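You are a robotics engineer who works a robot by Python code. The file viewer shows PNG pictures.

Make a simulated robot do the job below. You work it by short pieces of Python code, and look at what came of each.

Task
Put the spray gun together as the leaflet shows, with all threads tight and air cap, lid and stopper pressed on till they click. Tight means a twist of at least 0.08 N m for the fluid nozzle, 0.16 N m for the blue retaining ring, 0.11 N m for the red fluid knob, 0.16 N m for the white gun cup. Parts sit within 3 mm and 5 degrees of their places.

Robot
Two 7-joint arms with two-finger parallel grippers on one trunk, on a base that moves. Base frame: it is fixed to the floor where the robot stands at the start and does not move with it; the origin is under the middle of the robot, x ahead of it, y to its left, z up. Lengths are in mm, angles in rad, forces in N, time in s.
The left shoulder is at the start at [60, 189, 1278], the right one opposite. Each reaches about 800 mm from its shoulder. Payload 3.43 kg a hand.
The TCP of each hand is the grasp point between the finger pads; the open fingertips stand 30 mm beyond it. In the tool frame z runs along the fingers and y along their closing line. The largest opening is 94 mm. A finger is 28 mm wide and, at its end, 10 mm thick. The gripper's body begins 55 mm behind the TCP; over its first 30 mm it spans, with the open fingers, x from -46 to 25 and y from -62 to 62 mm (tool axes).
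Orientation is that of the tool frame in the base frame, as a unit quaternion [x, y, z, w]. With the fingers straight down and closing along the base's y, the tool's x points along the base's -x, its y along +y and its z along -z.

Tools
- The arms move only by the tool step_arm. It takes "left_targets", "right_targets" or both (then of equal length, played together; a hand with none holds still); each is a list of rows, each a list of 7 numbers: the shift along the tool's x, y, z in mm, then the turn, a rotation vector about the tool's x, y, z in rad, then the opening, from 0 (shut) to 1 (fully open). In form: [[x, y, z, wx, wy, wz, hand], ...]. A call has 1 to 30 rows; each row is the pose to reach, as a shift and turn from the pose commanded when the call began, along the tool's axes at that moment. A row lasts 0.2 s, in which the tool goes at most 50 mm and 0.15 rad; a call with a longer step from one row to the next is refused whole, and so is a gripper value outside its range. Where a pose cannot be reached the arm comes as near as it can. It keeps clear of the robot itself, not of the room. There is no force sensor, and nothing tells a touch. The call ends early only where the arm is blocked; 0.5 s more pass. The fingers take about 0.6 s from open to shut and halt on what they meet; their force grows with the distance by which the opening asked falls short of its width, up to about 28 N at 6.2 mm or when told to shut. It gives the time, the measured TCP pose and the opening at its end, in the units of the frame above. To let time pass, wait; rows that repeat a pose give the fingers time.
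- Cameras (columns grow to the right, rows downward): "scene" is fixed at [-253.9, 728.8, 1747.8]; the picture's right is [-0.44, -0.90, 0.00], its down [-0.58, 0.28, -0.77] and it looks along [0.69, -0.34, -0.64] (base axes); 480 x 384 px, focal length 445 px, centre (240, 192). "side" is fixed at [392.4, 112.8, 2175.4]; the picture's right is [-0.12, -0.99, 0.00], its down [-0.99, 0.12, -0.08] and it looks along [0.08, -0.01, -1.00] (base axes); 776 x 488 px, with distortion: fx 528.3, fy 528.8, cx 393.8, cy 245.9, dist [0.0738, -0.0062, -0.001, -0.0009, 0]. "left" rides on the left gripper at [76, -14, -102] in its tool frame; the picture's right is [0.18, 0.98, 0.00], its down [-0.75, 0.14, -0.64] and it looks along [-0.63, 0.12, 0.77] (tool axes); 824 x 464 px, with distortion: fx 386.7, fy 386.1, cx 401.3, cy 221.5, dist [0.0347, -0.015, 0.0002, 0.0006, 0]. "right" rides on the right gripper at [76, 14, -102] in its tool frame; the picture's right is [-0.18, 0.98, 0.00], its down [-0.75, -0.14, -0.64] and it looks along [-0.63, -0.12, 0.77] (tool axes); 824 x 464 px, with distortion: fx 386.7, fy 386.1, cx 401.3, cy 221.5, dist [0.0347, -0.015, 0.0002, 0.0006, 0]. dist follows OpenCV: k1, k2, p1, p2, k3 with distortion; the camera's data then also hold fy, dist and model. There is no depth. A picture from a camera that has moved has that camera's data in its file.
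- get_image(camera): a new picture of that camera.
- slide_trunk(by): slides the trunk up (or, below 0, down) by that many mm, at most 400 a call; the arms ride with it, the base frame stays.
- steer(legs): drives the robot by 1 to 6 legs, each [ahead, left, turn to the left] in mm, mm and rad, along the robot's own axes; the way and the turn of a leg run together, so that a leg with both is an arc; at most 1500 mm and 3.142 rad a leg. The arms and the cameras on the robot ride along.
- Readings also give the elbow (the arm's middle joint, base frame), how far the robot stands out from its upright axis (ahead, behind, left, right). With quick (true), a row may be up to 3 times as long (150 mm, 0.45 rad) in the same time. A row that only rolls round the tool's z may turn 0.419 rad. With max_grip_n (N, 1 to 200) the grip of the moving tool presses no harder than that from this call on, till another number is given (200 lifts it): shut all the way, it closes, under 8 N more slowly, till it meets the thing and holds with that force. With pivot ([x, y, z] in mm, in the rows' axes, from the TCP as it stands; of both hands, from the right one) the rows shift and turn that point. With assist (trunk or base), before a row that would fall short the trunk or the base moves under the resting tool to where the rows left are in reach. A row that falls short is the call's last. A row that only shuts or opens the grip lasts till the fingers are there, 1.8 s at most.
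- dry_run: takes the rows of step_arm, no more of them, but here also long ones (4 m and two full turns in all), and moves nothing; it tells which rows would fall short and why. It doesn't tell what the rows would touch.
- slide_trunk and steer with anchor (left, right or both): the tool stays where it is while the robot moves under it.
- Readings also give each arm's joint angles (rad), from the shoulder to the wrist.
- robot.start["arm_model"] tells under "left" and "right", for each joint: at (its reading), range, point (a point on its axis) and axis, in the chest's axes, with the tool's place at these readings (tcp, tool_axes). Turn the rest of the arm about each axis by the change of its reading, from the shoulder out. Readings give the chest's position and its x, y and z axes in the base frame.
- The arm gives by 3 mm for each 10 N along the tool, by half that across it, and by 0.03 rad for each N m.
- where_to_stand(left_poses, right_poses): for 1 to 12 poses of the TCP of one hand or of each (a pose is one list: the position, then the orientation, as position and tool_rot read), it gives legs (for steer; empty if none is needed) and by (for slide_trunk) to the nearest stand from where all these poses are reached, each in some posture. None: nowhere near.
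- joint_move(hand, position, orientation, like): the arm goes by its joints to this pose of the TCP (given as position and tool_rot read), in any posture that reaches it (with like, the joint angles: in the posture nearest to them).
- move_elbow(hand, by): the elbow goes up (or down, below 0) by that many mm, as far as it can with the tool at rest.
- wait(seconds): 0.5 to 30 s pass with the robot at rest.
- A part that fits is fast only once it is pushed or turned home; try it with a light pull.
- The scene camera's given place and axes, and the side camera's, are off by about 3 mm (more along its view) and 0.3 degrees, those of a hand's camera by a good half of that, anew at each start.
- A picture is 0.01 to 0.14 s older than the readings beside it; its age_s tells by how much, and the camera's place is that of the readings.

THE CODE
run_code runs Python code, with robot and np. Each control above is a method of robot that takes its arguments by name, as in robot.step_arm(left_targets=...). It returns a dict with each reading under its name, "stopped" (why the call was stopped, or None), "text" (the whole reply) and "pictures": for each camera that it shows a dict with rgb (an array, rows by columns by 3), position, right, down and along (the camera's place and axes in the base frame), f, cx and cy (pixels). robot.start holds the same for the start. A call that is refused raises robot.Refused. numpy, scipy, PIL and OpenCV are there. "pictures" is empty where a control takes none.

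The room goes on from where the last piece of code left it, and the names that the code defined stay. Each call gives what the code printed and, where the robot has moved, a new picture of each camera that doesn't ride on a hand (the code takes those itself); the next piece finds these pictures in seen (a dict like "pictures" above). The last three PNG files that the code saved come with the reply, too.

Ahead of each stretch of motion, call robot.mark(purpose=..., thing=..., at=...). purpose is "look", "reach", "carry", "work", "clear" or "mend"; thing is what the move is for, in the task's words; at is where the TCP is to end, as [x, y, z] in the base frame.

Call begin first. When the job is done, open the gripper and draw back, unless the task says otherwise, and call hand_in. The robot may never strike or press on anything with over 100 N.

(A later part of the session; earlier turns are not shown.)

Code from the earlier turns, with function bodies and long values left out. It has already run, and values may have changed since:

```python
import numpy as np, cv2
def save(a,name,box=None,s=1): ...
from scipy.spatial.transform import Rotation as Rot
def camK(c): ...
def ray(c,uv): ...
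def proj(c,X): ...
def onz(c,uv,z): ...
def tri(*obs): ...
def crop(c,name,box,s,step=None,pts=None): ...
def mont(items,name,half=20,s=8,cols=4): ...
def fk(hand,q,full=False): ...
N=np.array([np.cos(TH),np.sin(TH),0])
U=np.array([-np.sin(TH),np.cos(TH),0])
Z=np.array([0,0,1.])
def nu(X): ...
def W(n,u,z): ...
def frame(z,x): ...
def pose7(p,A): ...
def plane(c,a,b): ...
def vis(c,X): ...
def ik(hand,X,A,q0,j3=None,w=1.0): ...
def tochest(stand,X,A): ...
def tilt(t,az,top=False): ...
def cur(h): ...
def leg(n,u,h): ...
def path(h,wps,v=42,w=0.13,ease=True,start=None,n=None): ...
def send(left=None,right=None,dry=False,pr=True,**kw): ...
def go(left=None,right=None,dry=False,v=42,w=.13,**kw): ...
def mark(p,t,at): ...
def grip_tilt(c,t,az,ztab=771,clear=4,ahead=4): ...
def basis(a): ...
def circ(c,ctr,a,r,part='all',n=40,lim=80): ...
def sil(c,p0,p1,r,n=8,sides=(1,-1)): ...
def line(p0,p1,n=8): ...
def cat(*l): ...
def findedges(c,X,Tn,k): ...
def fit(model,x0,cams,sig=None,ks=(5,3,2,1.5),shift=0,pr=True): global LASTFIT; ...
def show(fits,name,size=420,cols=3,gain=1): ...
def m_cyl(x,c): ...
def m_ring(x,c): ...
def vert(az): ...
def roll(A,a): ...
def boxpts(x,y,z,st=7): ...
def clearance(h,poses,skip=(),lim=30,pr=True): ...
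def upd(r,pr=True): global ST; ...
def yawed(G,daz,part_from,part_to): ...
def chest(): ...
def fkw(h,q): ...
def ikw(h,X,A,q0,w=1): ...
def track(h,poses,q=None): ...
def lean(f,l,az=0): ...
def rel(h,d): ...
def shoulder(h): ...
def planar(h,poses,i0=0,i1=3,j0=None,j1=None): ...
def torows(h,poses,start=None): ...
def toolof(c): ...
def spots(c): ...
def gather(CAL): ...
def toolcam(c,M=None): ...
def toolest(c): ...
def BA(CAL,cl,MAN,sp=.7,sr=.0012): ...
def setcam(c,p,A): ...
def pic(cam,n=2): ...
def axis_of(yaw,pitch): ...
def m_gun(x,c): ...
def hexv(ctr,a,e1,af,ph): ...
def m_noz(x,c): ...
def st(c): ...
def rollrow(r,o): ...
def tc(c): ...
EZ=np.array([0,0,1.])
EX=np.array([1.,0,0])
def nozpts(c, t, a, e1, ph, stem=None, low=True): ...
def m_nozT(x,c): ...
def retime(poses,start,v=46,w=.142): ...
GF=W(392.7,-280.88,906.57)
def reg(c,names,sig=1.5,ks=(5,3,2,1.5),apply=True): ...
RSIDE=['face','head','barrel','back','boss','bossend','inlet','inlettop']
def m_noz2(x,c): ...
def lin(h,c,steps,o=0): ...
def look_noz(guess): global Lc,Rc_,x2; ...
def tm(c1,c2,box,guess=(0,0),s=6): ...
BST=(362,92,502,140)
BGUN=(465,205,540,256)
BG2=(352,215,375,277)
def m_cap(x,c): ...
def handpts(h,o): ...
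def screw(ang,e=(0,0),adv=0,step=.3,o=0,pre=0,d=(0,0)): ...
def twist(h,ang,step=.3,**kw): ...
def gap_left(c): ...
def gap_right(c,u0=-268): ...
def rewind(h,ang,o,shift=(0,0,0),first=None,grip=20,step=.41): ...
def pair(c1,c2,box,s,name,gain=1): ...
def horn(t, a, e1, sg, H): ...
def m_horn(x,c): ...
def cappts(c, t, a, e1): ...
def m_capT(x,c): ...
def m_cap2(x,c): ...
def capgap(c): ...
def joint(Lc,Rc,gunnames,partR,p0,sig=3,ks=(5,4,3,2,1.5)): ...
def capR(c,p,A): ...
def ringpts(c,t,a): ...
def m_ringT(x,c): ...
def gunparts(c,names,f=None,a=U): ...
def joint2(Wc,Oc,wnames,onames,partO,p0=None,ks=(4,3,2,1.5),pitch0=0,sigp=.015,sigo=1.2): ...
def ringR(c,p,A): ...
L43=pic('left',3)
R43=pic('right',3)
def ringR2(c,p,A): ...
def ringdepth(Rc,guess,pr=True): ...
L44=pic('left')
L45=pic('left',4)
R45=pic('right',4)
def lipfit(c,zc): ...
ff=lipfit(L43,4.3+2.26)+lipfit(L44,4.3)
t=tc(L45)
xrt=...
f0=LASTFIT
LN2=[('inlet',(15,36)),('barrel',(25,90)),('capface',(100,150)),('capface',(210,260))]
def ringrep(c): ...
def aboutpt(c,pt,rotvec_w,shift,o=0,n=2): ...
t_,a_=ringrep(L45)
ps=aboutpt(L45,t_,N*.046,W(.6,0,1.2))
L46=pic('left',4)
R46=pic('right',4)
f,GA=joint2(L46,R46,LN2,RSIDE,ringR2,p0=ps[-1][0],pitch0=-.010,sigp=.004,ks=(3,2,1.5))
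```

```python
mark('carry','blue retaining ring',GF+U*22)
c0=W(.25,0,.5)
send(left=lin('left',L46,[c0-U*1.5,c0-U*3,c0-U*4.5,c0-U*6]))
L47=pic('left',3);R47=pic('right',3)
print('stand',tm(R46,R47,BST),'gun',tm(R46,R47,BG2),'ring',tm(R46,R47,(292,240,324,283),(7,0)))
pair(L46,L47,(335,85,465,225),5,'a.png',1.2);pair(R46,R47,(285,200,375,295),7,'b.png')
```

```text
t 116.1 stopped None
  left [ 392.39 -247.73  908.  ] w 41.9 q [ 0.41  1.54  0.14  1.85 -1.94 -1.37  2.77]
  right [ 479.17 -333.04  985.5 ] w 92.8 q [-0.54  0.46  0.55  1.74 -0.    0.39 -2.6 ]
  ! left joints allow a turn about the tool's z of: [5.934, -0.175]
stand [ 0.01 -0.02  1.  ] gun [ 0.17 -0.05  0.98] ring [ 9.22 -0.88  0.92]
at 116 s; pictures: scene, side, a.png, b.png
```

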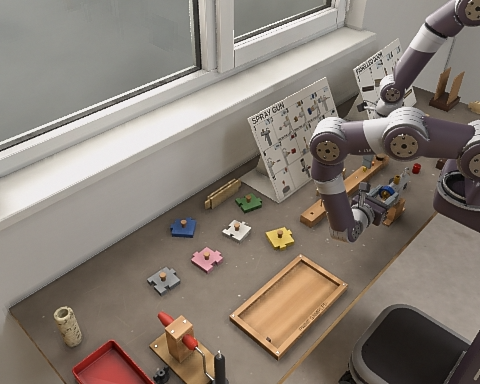

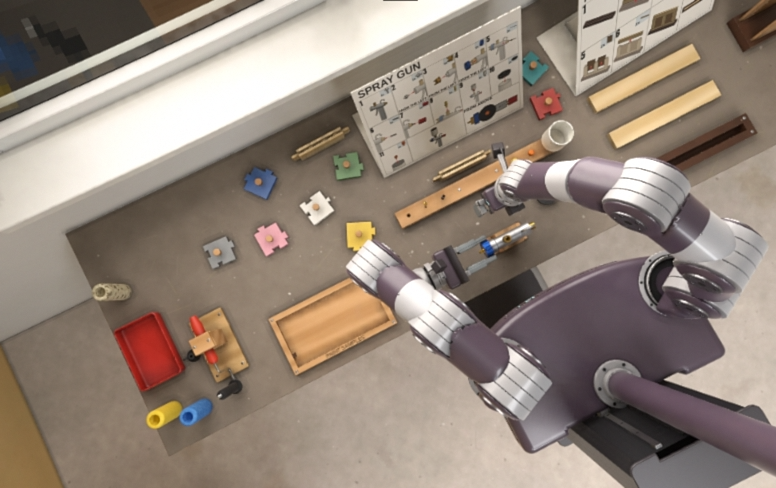

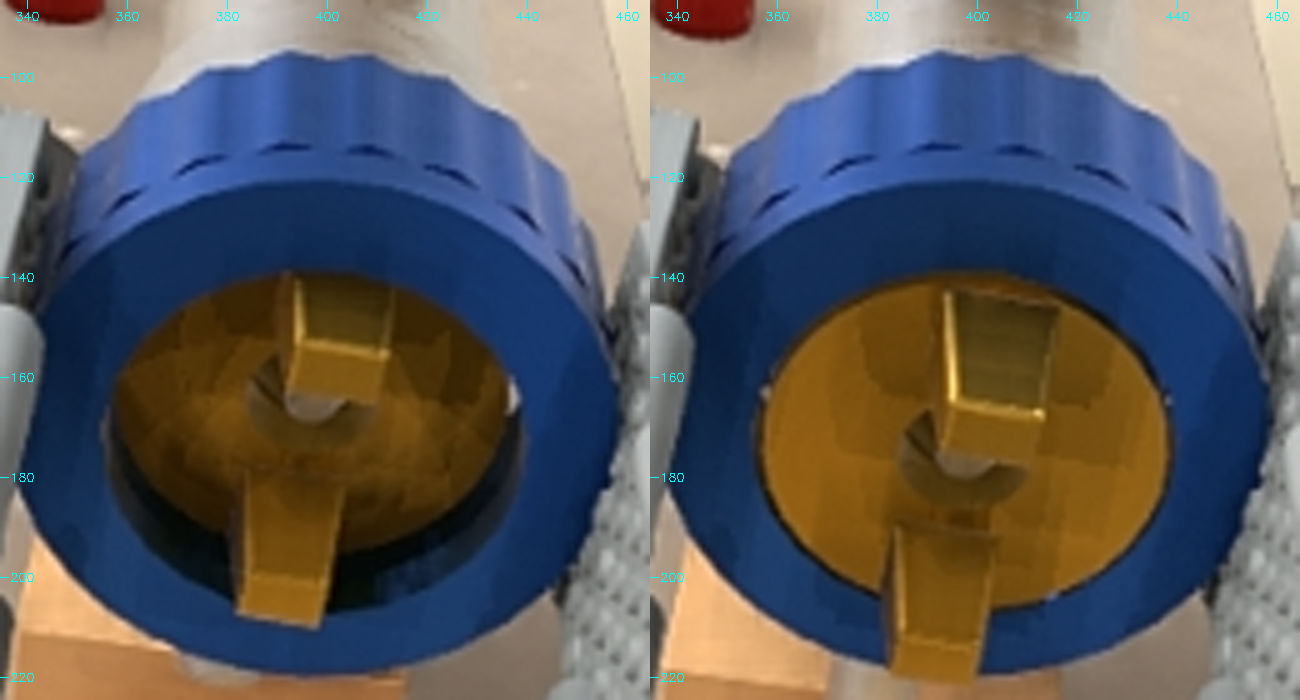

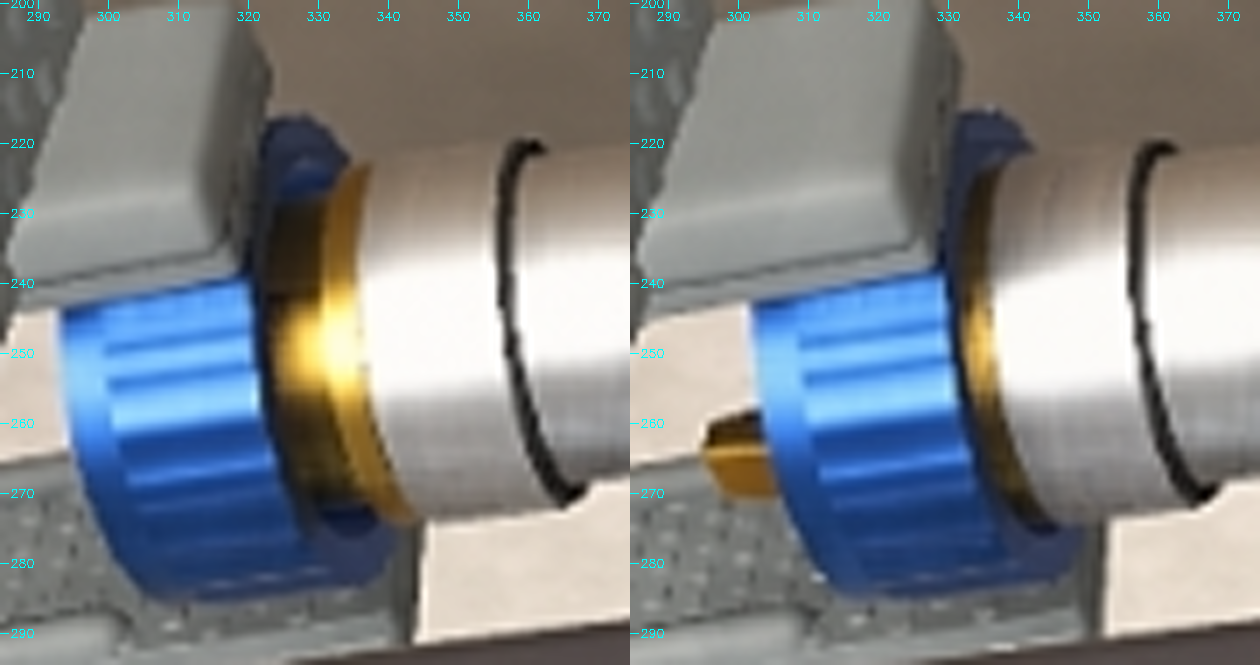

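```python
send(left=lin('left',L46,[-U*2.5,-U*5,-U*8+Z*.1]))
def ringstate(Rc,g0,pr=True):
    s=tm(R46,Rc,BST);g=tm(R46,Rc,BGUN,(2,0))
    setcam(Rc,R46['tp'],R46['tA']);GFs=GF+U*(-g[0]*.62)
    def m(x,c):
        d=W(*x[:3]);a=axis_of(0,x[3]);t=GF+a*x[4]
        X,Tn=cat(*gunparts(c,[('barrel',(45,102)),'back','boss','bossend','inlet','inlettop'],GF,a),circ(c,t,a,21.35,RARC,n=24));return X-d,Tn
    x=fit(m,[0,g[0]*.62,0,-.01+g[0]*.0045,g0],[Rc],sig=[1,3,1,.01,4],ks=(3,2,1.5),pr=False);show(LASTFIT,'f.png',700)
    print('ring front from face',round(x[4],2),'gun pitch',round(x[3]*1000),'gun shift mm',((g-s*1.3)[:2]*.62).round(2));return x[4]
RARC=(10,80)
L48=pic('left',3);R48=pic('right',3)
d=tm(R47,R48,(301,240,330,283),(10,0),8);g=tm(R47,R48,BGUN);print('ring',d,'gun',g);ringstate(R48,19.2-(d[0]-g[0])*.58)
pair(L47,L48,(335,85,465,245),5,'a.png',1.2);pair(R47,R48,(285,200,375,295),7,'b.png')
```

```text
t 117.2 stopped None
  left [ 392.66 -256.57  908.  ] w 41.9 q [ 0.38  1.54  0.15  1.86 -1.9  -1.38  2.75]
  right [ 481.06 -334.59  984.3 ] w 92.8 q [-0.54  0.46  0.55  1.74 -0.    0.39 -2.6 ]
  ! left joints allow a turn about the tool's z of: [5.934, -0.175]
ring [14.01 -1.28  0.9 ] gun [ 0.18 -0.89  0.98]
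ring front from face 10.79 gun pitch 0 gun shift mm [ 0.87 -0.59]
at 117 s; pictures: scene, side, f.png, a.png, b.png
```

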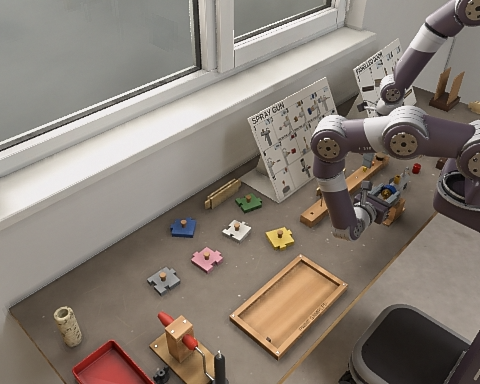

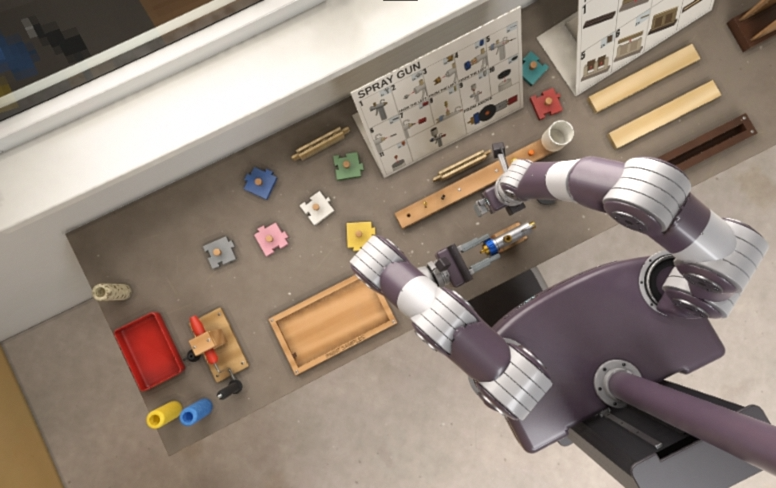

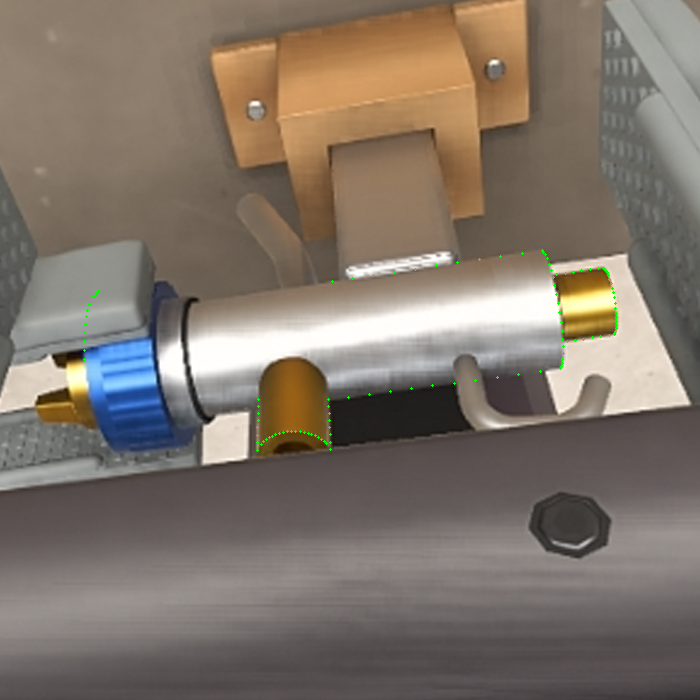

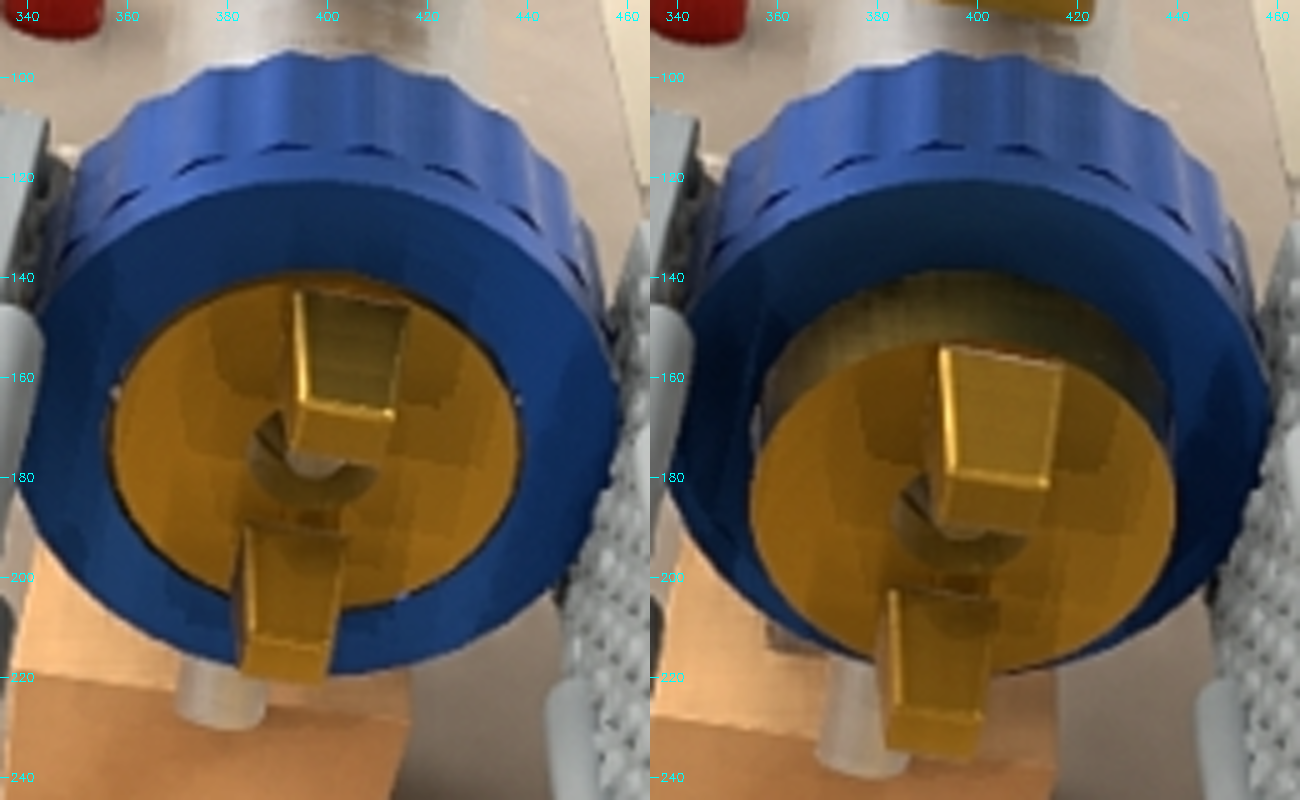

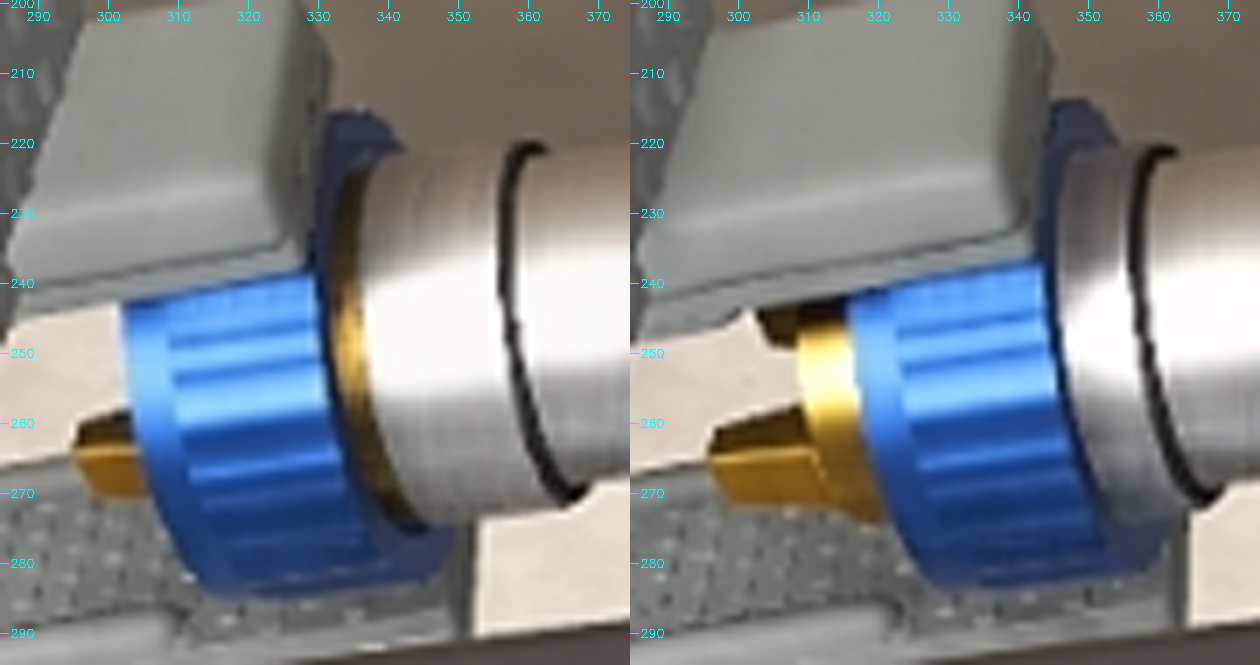

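```python
def screw_ax(ang,pt,ax,adv=0,pre=0,step=.3,o=0):
    n=int(np.ceil(abs(ang)/step));ax=np.array(ax,float);ax/=np.linalg.norm(ax);pt=np.array(pt,float);rows=[]
    for k in range(1,n+1):
        f=k/n;t=pt-Rot.from_rotvec(ax*ang*f).apply(pt)+ax*(adv*f+pre*min(1,k/2));rows.append([float(v) for v in np.r_[t,ax*ang*f,o]])
    return rows
axr=np.array([.048,-.002,1]);ptr=xrt[:3]+np.array([xrt[3],xrt[4],1])*8.5
mark('work','blue retaining ring',GF+U*20)
try: send(left=screw_ax(5.6,ptr,axr,adv=1.2,pre=1.2,step=.33));turned=5.6
except robot.Refused as ex:
    print(ex);send(left=screw_ax(4.3,ptr,axr,adv=1.0,pre=1.2,step=.146));turned=4.3
L49=pic('left',3);R49=pic('right',3)
RARC=(-60,60);ringstate(R49,9.7)
pair(L48,L49,(335,85,465,245),5,'a.png',1.2);pair(R48,R49,(285,200,375,295),7,'b.png')
```

```text
t 120.9 stopped None
  left [ 394.5  -258.52  907.1 ] w 41.9 q [ 0.36  1.28  0.63  1.52 -1.94 -1.42 -2.74]
  right [ 480.34 -332.19  984.7 ] w 92.8 q [-0.54  0.47  0.52  1.76 -0.    0.4  -2.6 ]
  ! left joints allow a turn about the tool's z of: [0.349, -5.76]
ring front from face 10.45 gun pitch -1 gun shift mm [ 1.26 -0.57]
at 121 s; pictures: scene, side, f.png, a.png, b.png
```

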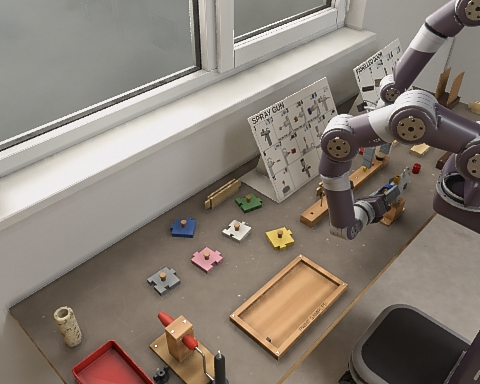

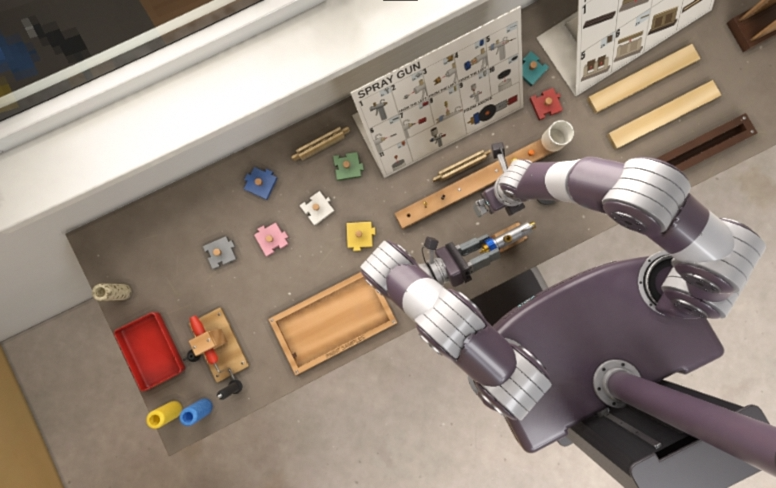

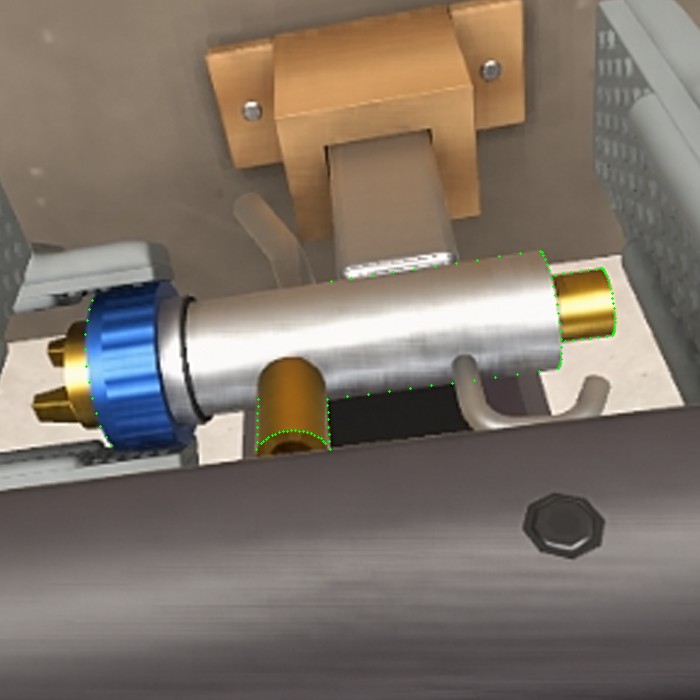

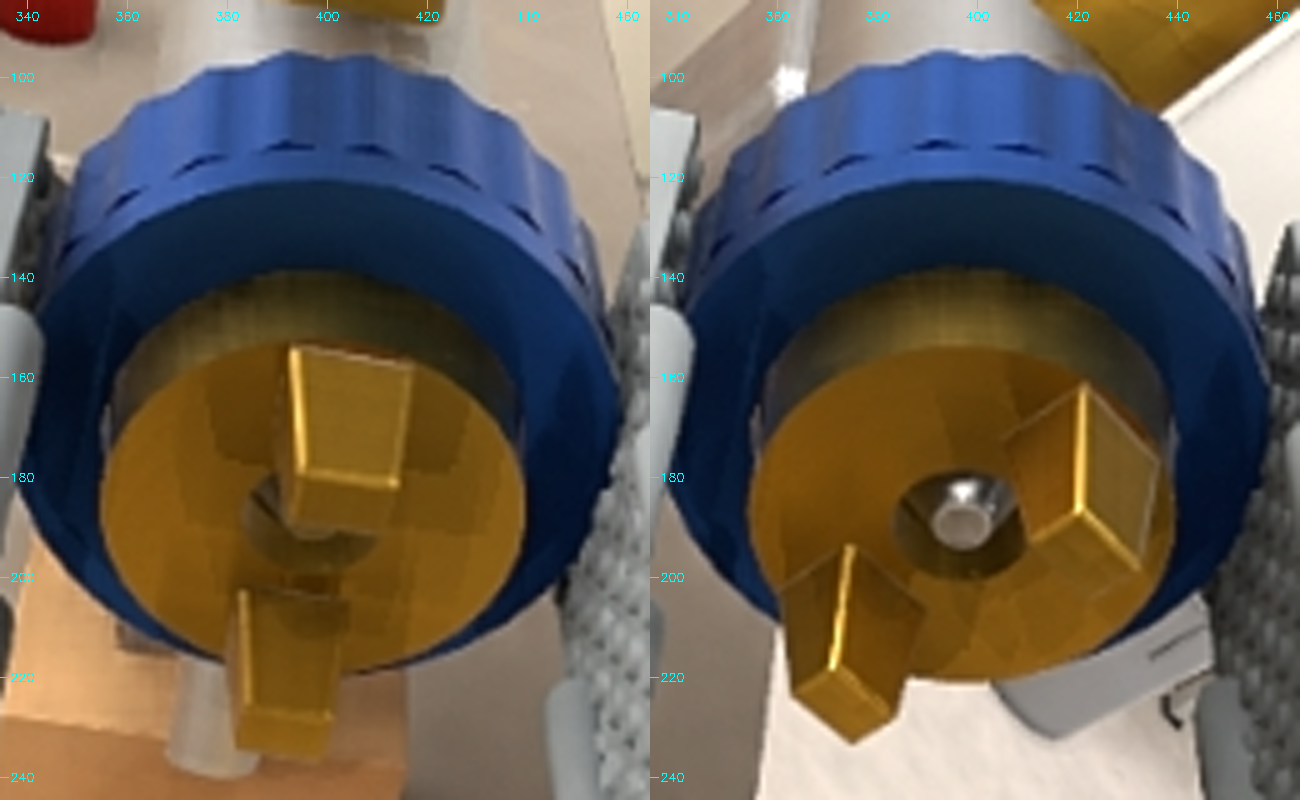

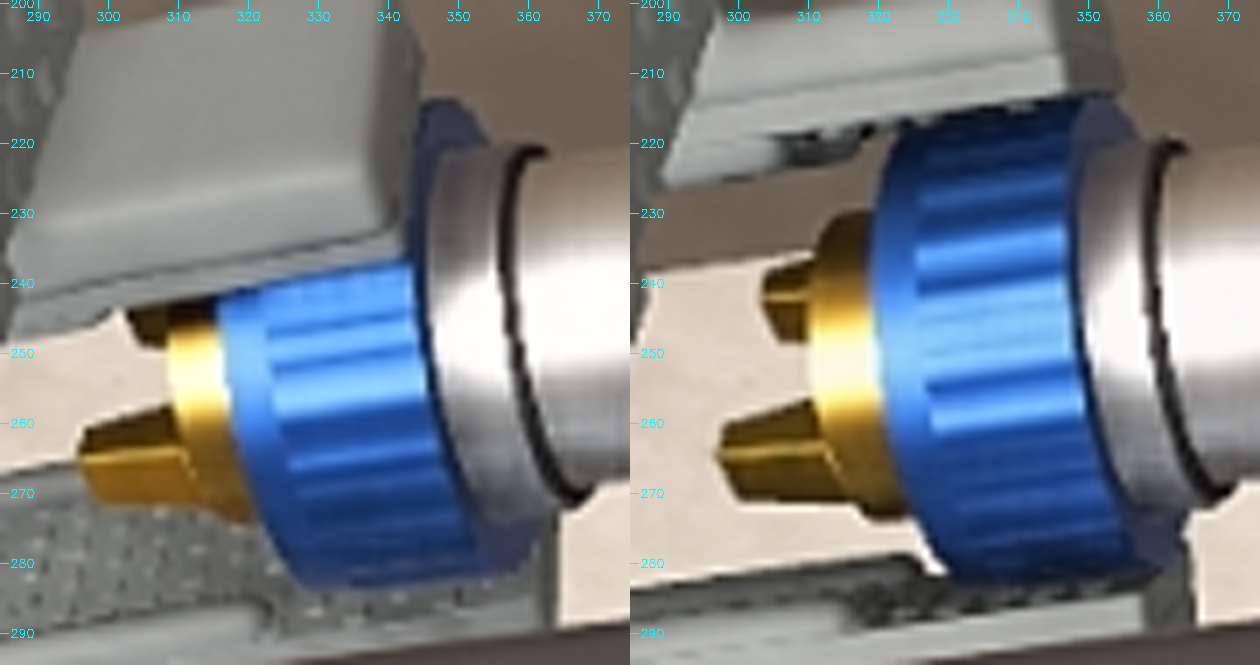

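```python
p,A=st(L49);ctr=p+A@ptr
Aend=frame(-axis_of(0,-.012),Z)
rv=Rot.from_matrix((A@Rot.from_rotvec(axr/np.linalg.norm(axr)*-5.6).as_matrix()).T@Aend).as_rotvec();print(rv)
pend=ctr+W(0,1.5,-1.0)-Aend[:,2]*22
poses=[(p,A,.62)]
n=14
for k in range(1,n+1):
    f=k/n;Ak=A@Rot.from_rotvec(axr/np.linalg.norm(axr)*-5.6*f).as_matrix()@Rot.from_rotvec(rv*f).as_matrix()
    poses.append((ctr+W(0,1.5,-1.0)*f-Ak@(ptr*(1-f)+np.array([0,0,22])*f),Ak,.62))
rows=torows('left',poses,st(L49));print(np.array(rows)[[0,1,7,8,9,-1]])
try: send(left=rows)
except robot.Refused as ex: print(ex)
L50=pic('left',3);R50=pic('right',3)
RARC=(10,80);ringstate(R50,10)
crop(L50,'a.png',(325,60,475,250),5);pair(R49,R50,(285,200,375,295),7,'b.png')
```

```text
[ 0.01  0.06 -0.01]
[[ 0.    0.    0.    0.    0.    0.    0.62]
 [-0.14 -0.25 -0.14 -0.02  0.   -0.4   0.62]
 [-1.15 -0.49 -0.99 -0.09  0.01 -2.8   0.62]
 [-1.19 -0.48 -1.14 -0.1  -0.   -3.2   0.62]
 [-1.22 -0.51 -1.29 -0.1  -0.02 -3.6   0.62]
 [-1.76 -0.76 -2.01 -0.15 -0.49 -5.58  0.62]]
t 124.6 stopped None
  left [ 392.09 -255.5   905.8 ] w 57.8 q [ 0.38  1.55  0.21  1.78 -1.93 -1.44  2.78]
  right [ 480.36 -332.41  984.5 ] w 92.8 q [-0.54  0.47  0.52  1.76 -0.    0.4  -2.6 ]
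  ! left joints allow a turn about the tool's z of: [5.934, -0.175]
ring front from face 10.14 gun pitch -19 gun shift mm [-0.82  0.49]
at 125 s; pictures: scene, side, f.png, a.png, b.png
```

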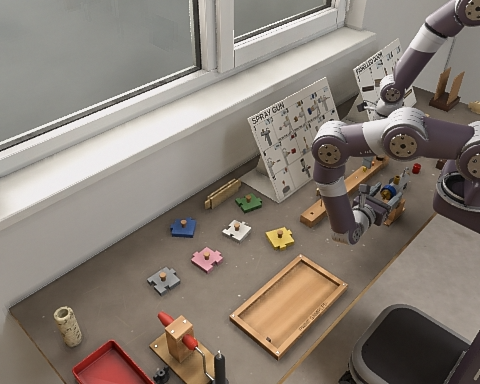

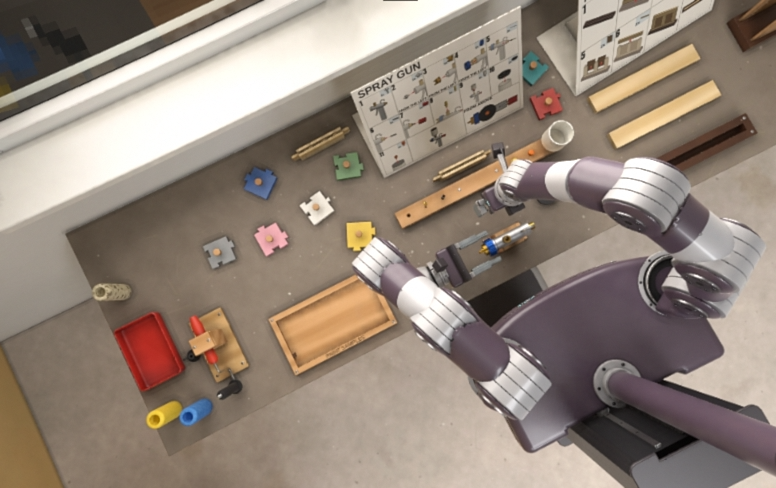

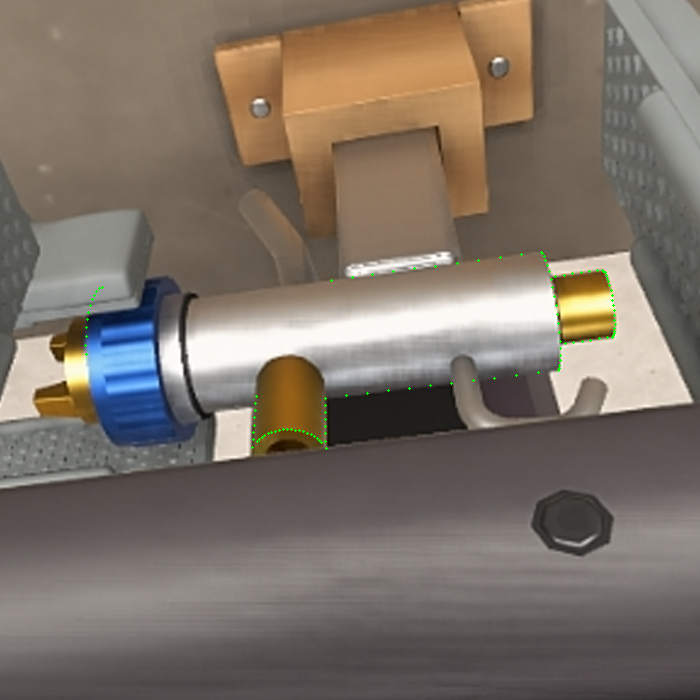

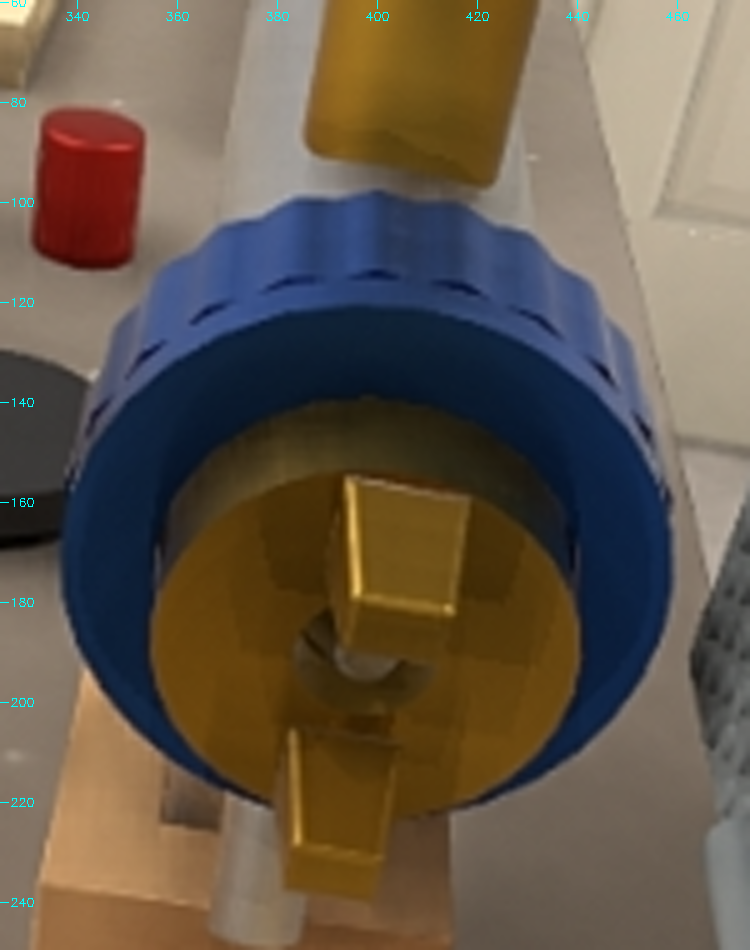

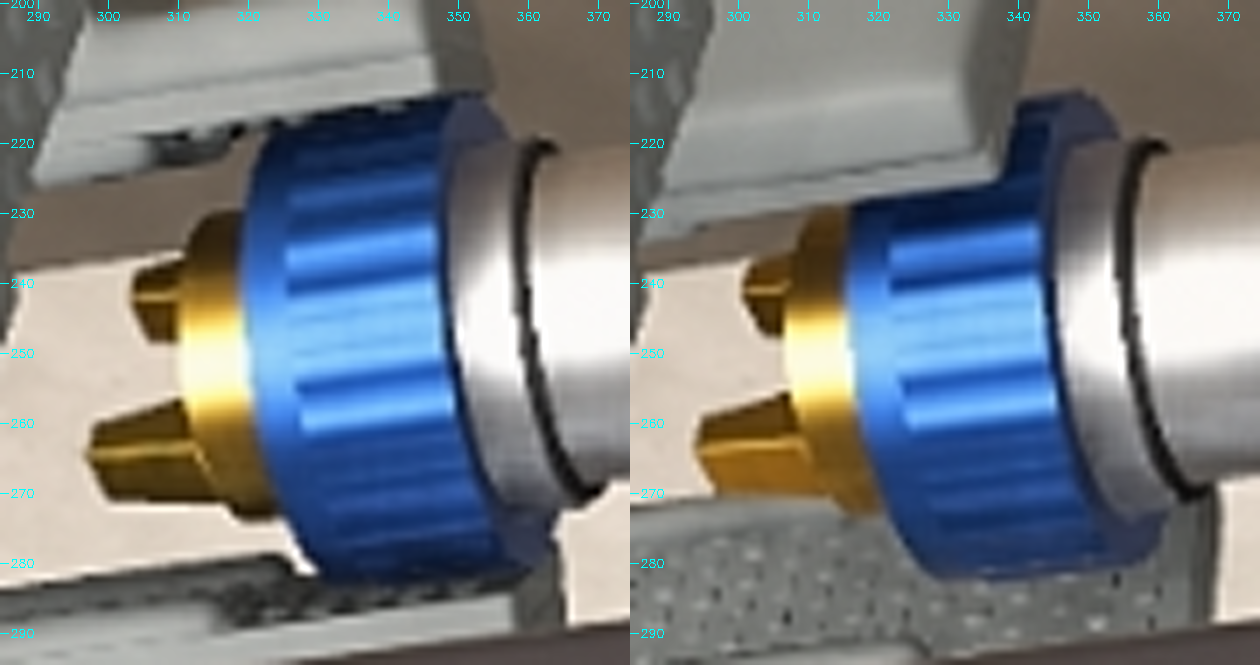

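```python
def ringT(c,x0=(0,0,12,0,0)):
    def m(x,c):
        a=np.array([x[3],x[4],1]);a/=np.linalg.norm(a);t=np.array(x[:3])
        return cat(circ(c,t,a,14.8,(-50,50),n=20),circ(c,t,a,21.35,(-70,70),n=30),circ(c,t,a,21.35,(85,125),n=12),circ(c,t,a,21.35,(-125,-85),n=12),circ(c,t+a*17.1,a,21.45,'near',lim=50,n=24))
    return fit(m,x0,[tc(c)],sig=[3,2,2,.01,.01],ks=(4,2,1.5))
x=ringT(L50);show(LASTFIT,'f.png',500)
d=[float(x[0]),float(x[1]),0]
send(left=[d+[0,0,0,.56],d+[0,0,0,0]],max_grip_n=22)
L51=pic('left')
twist('left',5.65,adv=1.2,pre=.3,step=.39)
L52=pic('left',3);R52=pic('right',3)
RARC=(-60,60);ringstate(R52,9.2)
pair(L51,L52,(335,85,465,245),5,'a.png',1.2);pair(R49,R52,(285,200,375,295),7,'b.png')
```

```text
fit [-0.18  0.21 12.05  0.    0.  ] rms 0.38 n ['48/49'] 
t 125.9 stopped None
  left [ 392.38 -255.29  905.5 ] w 43.0 q [ 0.38  1.54  0.21  1.78 -1.93 -1.44  2.78]
  right [ 480.36 -332.41  984.5 ] w 92.8 q [-0.54  0.47  0.52  1.76 -0.    0.4  -2.6 ]
  ! left joints allow a turn about the tool's z of: [5.934, -0.175]
t 129.4 stopped None
  left [ 393.31 -257.12  906.  ] w 43.0 q [ 0.38  1.3   0.68  1.47 -1.93 -1.47 -2.79]
  right [ 480.36 -332.41  984.5 ] w 92.8 q [-0.54  0.48  0.48  1.79 -0.    0.39 -2.6 ]
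  ! left joints allow a turn about the tool's z of: [0.175, -5.76]
ring front from face 9.14 gun pitch -17 gun shift mm [-0.49  0.25]
at 129 s; pictures: scene, side, f.png, a.png, b.png
```

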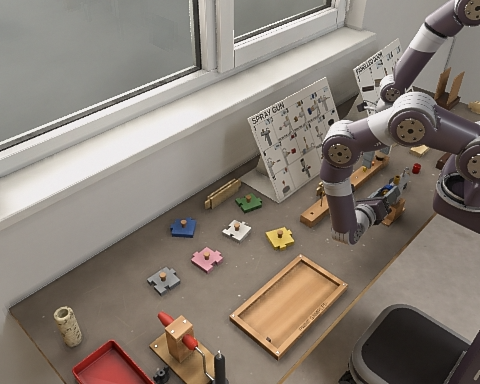

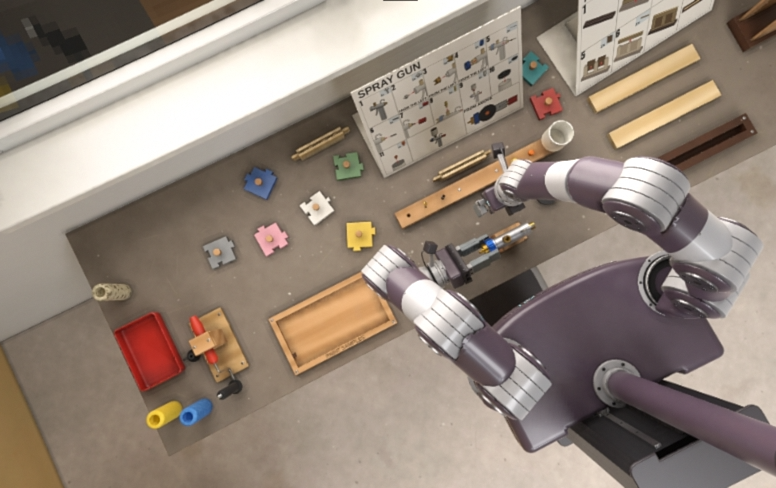

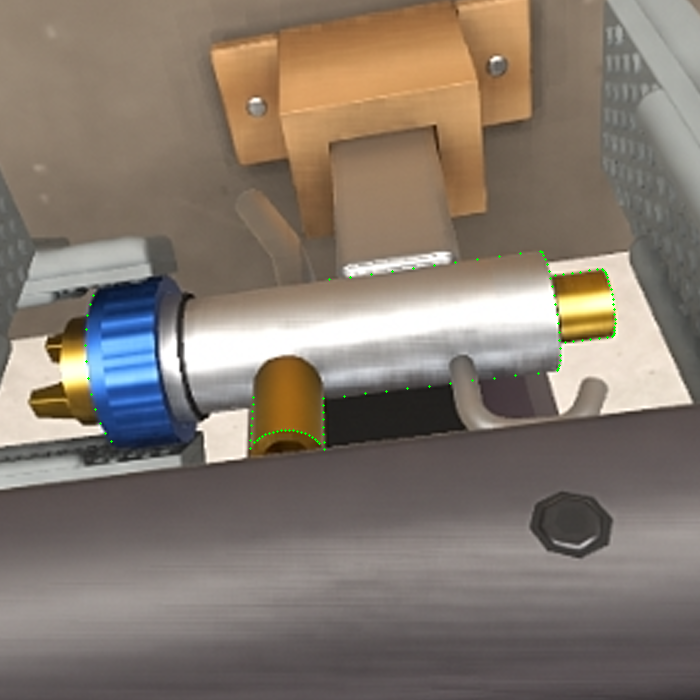

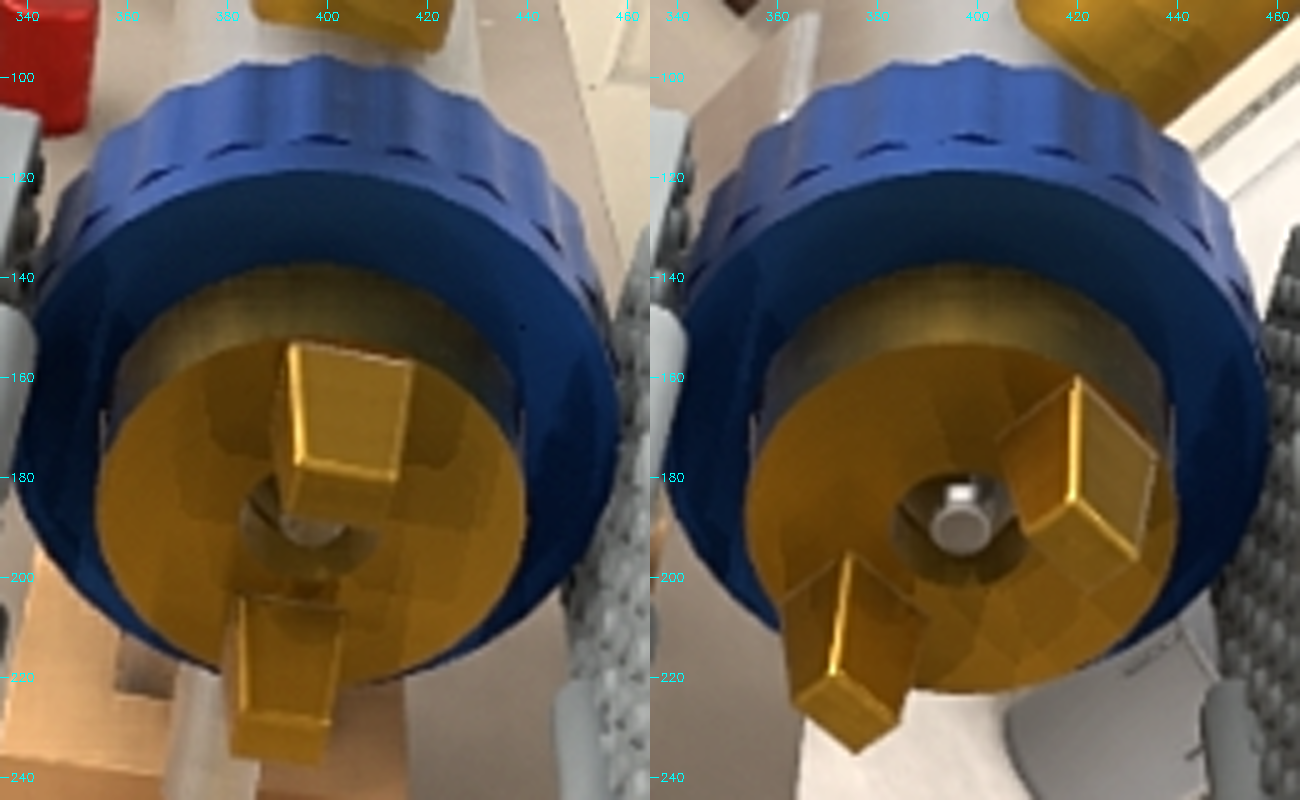

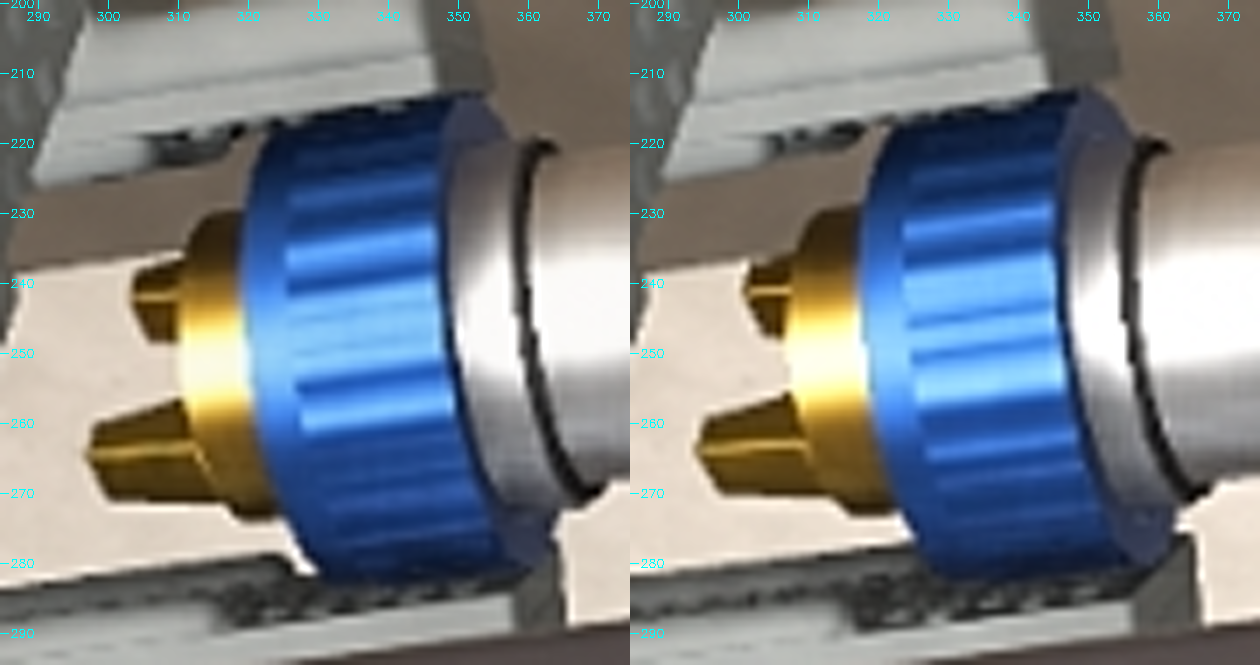

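```python
import inspect,time
La=pic('left',2);Ra=pic('right',2)
save(La['rgb'],'a.png') if False else None
from PIL import Image
Image.fromarray(np.uint8(La['rgb'])).save('a.png');Image.fromarray(np.uint8(Ra['rgb'])).save('b.png')
```

```text
at 129 s; pictures: a.png, b.png
```

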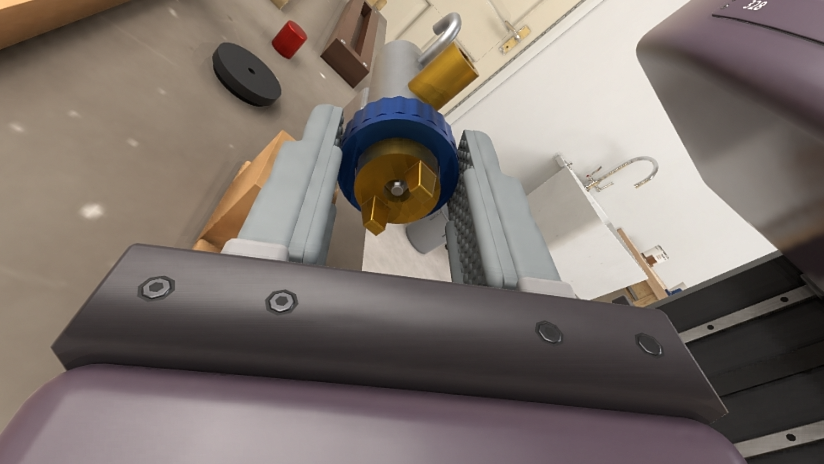

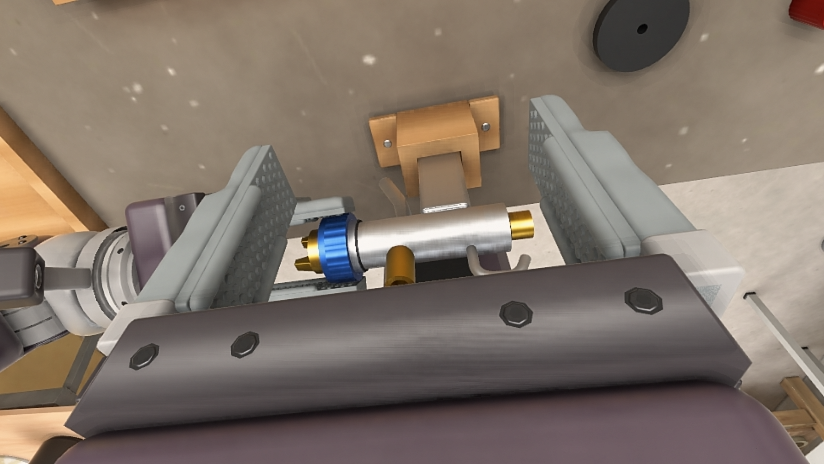

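```python
mark('work','blue retaining ring',cur('left')[0])
r=rewind('left',-5.65,.62,grip=22)
L53=pic('left',2)
r=twist('left',5.65,adv=1.0,step=.39)
L54=pic('left',2);R54=pic('right',3)
RARC=(-60,60);ringstate(R54,8.2)
pair(L53,L54,(335,85,465,245),5,'a.png',1.2)
pair(La,L54,(335,85,465,245),5,'b.png',1.2)
```

```text
t 133.7 stopped None
  left [ 393.3  -257.44  905.7 ] w 43.2 q [ 0.38  1.53  0.22  1.78 -1.92 -1.44  2.78]
  right [ 480.33 -332.51  984.6 ] w 92.8 q [-0.54  0.48  0.48  1.79 -0.    0.39 -2.6 ]
  ! left joints allow a turn about the tool's z of: [5.934, -0.175]
t 137.2 stopped None
  left [ 392.82 -258.44  905.7 ] w 42.9 q [ 0.37  1.18  0.92  1.28 -1.93 -1.5  -2.73]
  right [ 480.36 -332.41  984.6 ] w 92.8 q [-0.54  0.48  0.48  1.79 -0.    0.39 -2.6 ]
  ! left joints allow a turn about the tool's z of: [0.175, -5.76]
ring front from face 8.53 gun pitch -15 gun shift mm [-0.01 -0.12]
at 137 s; pictures: scene, side, f.png, a.png, b.png
```

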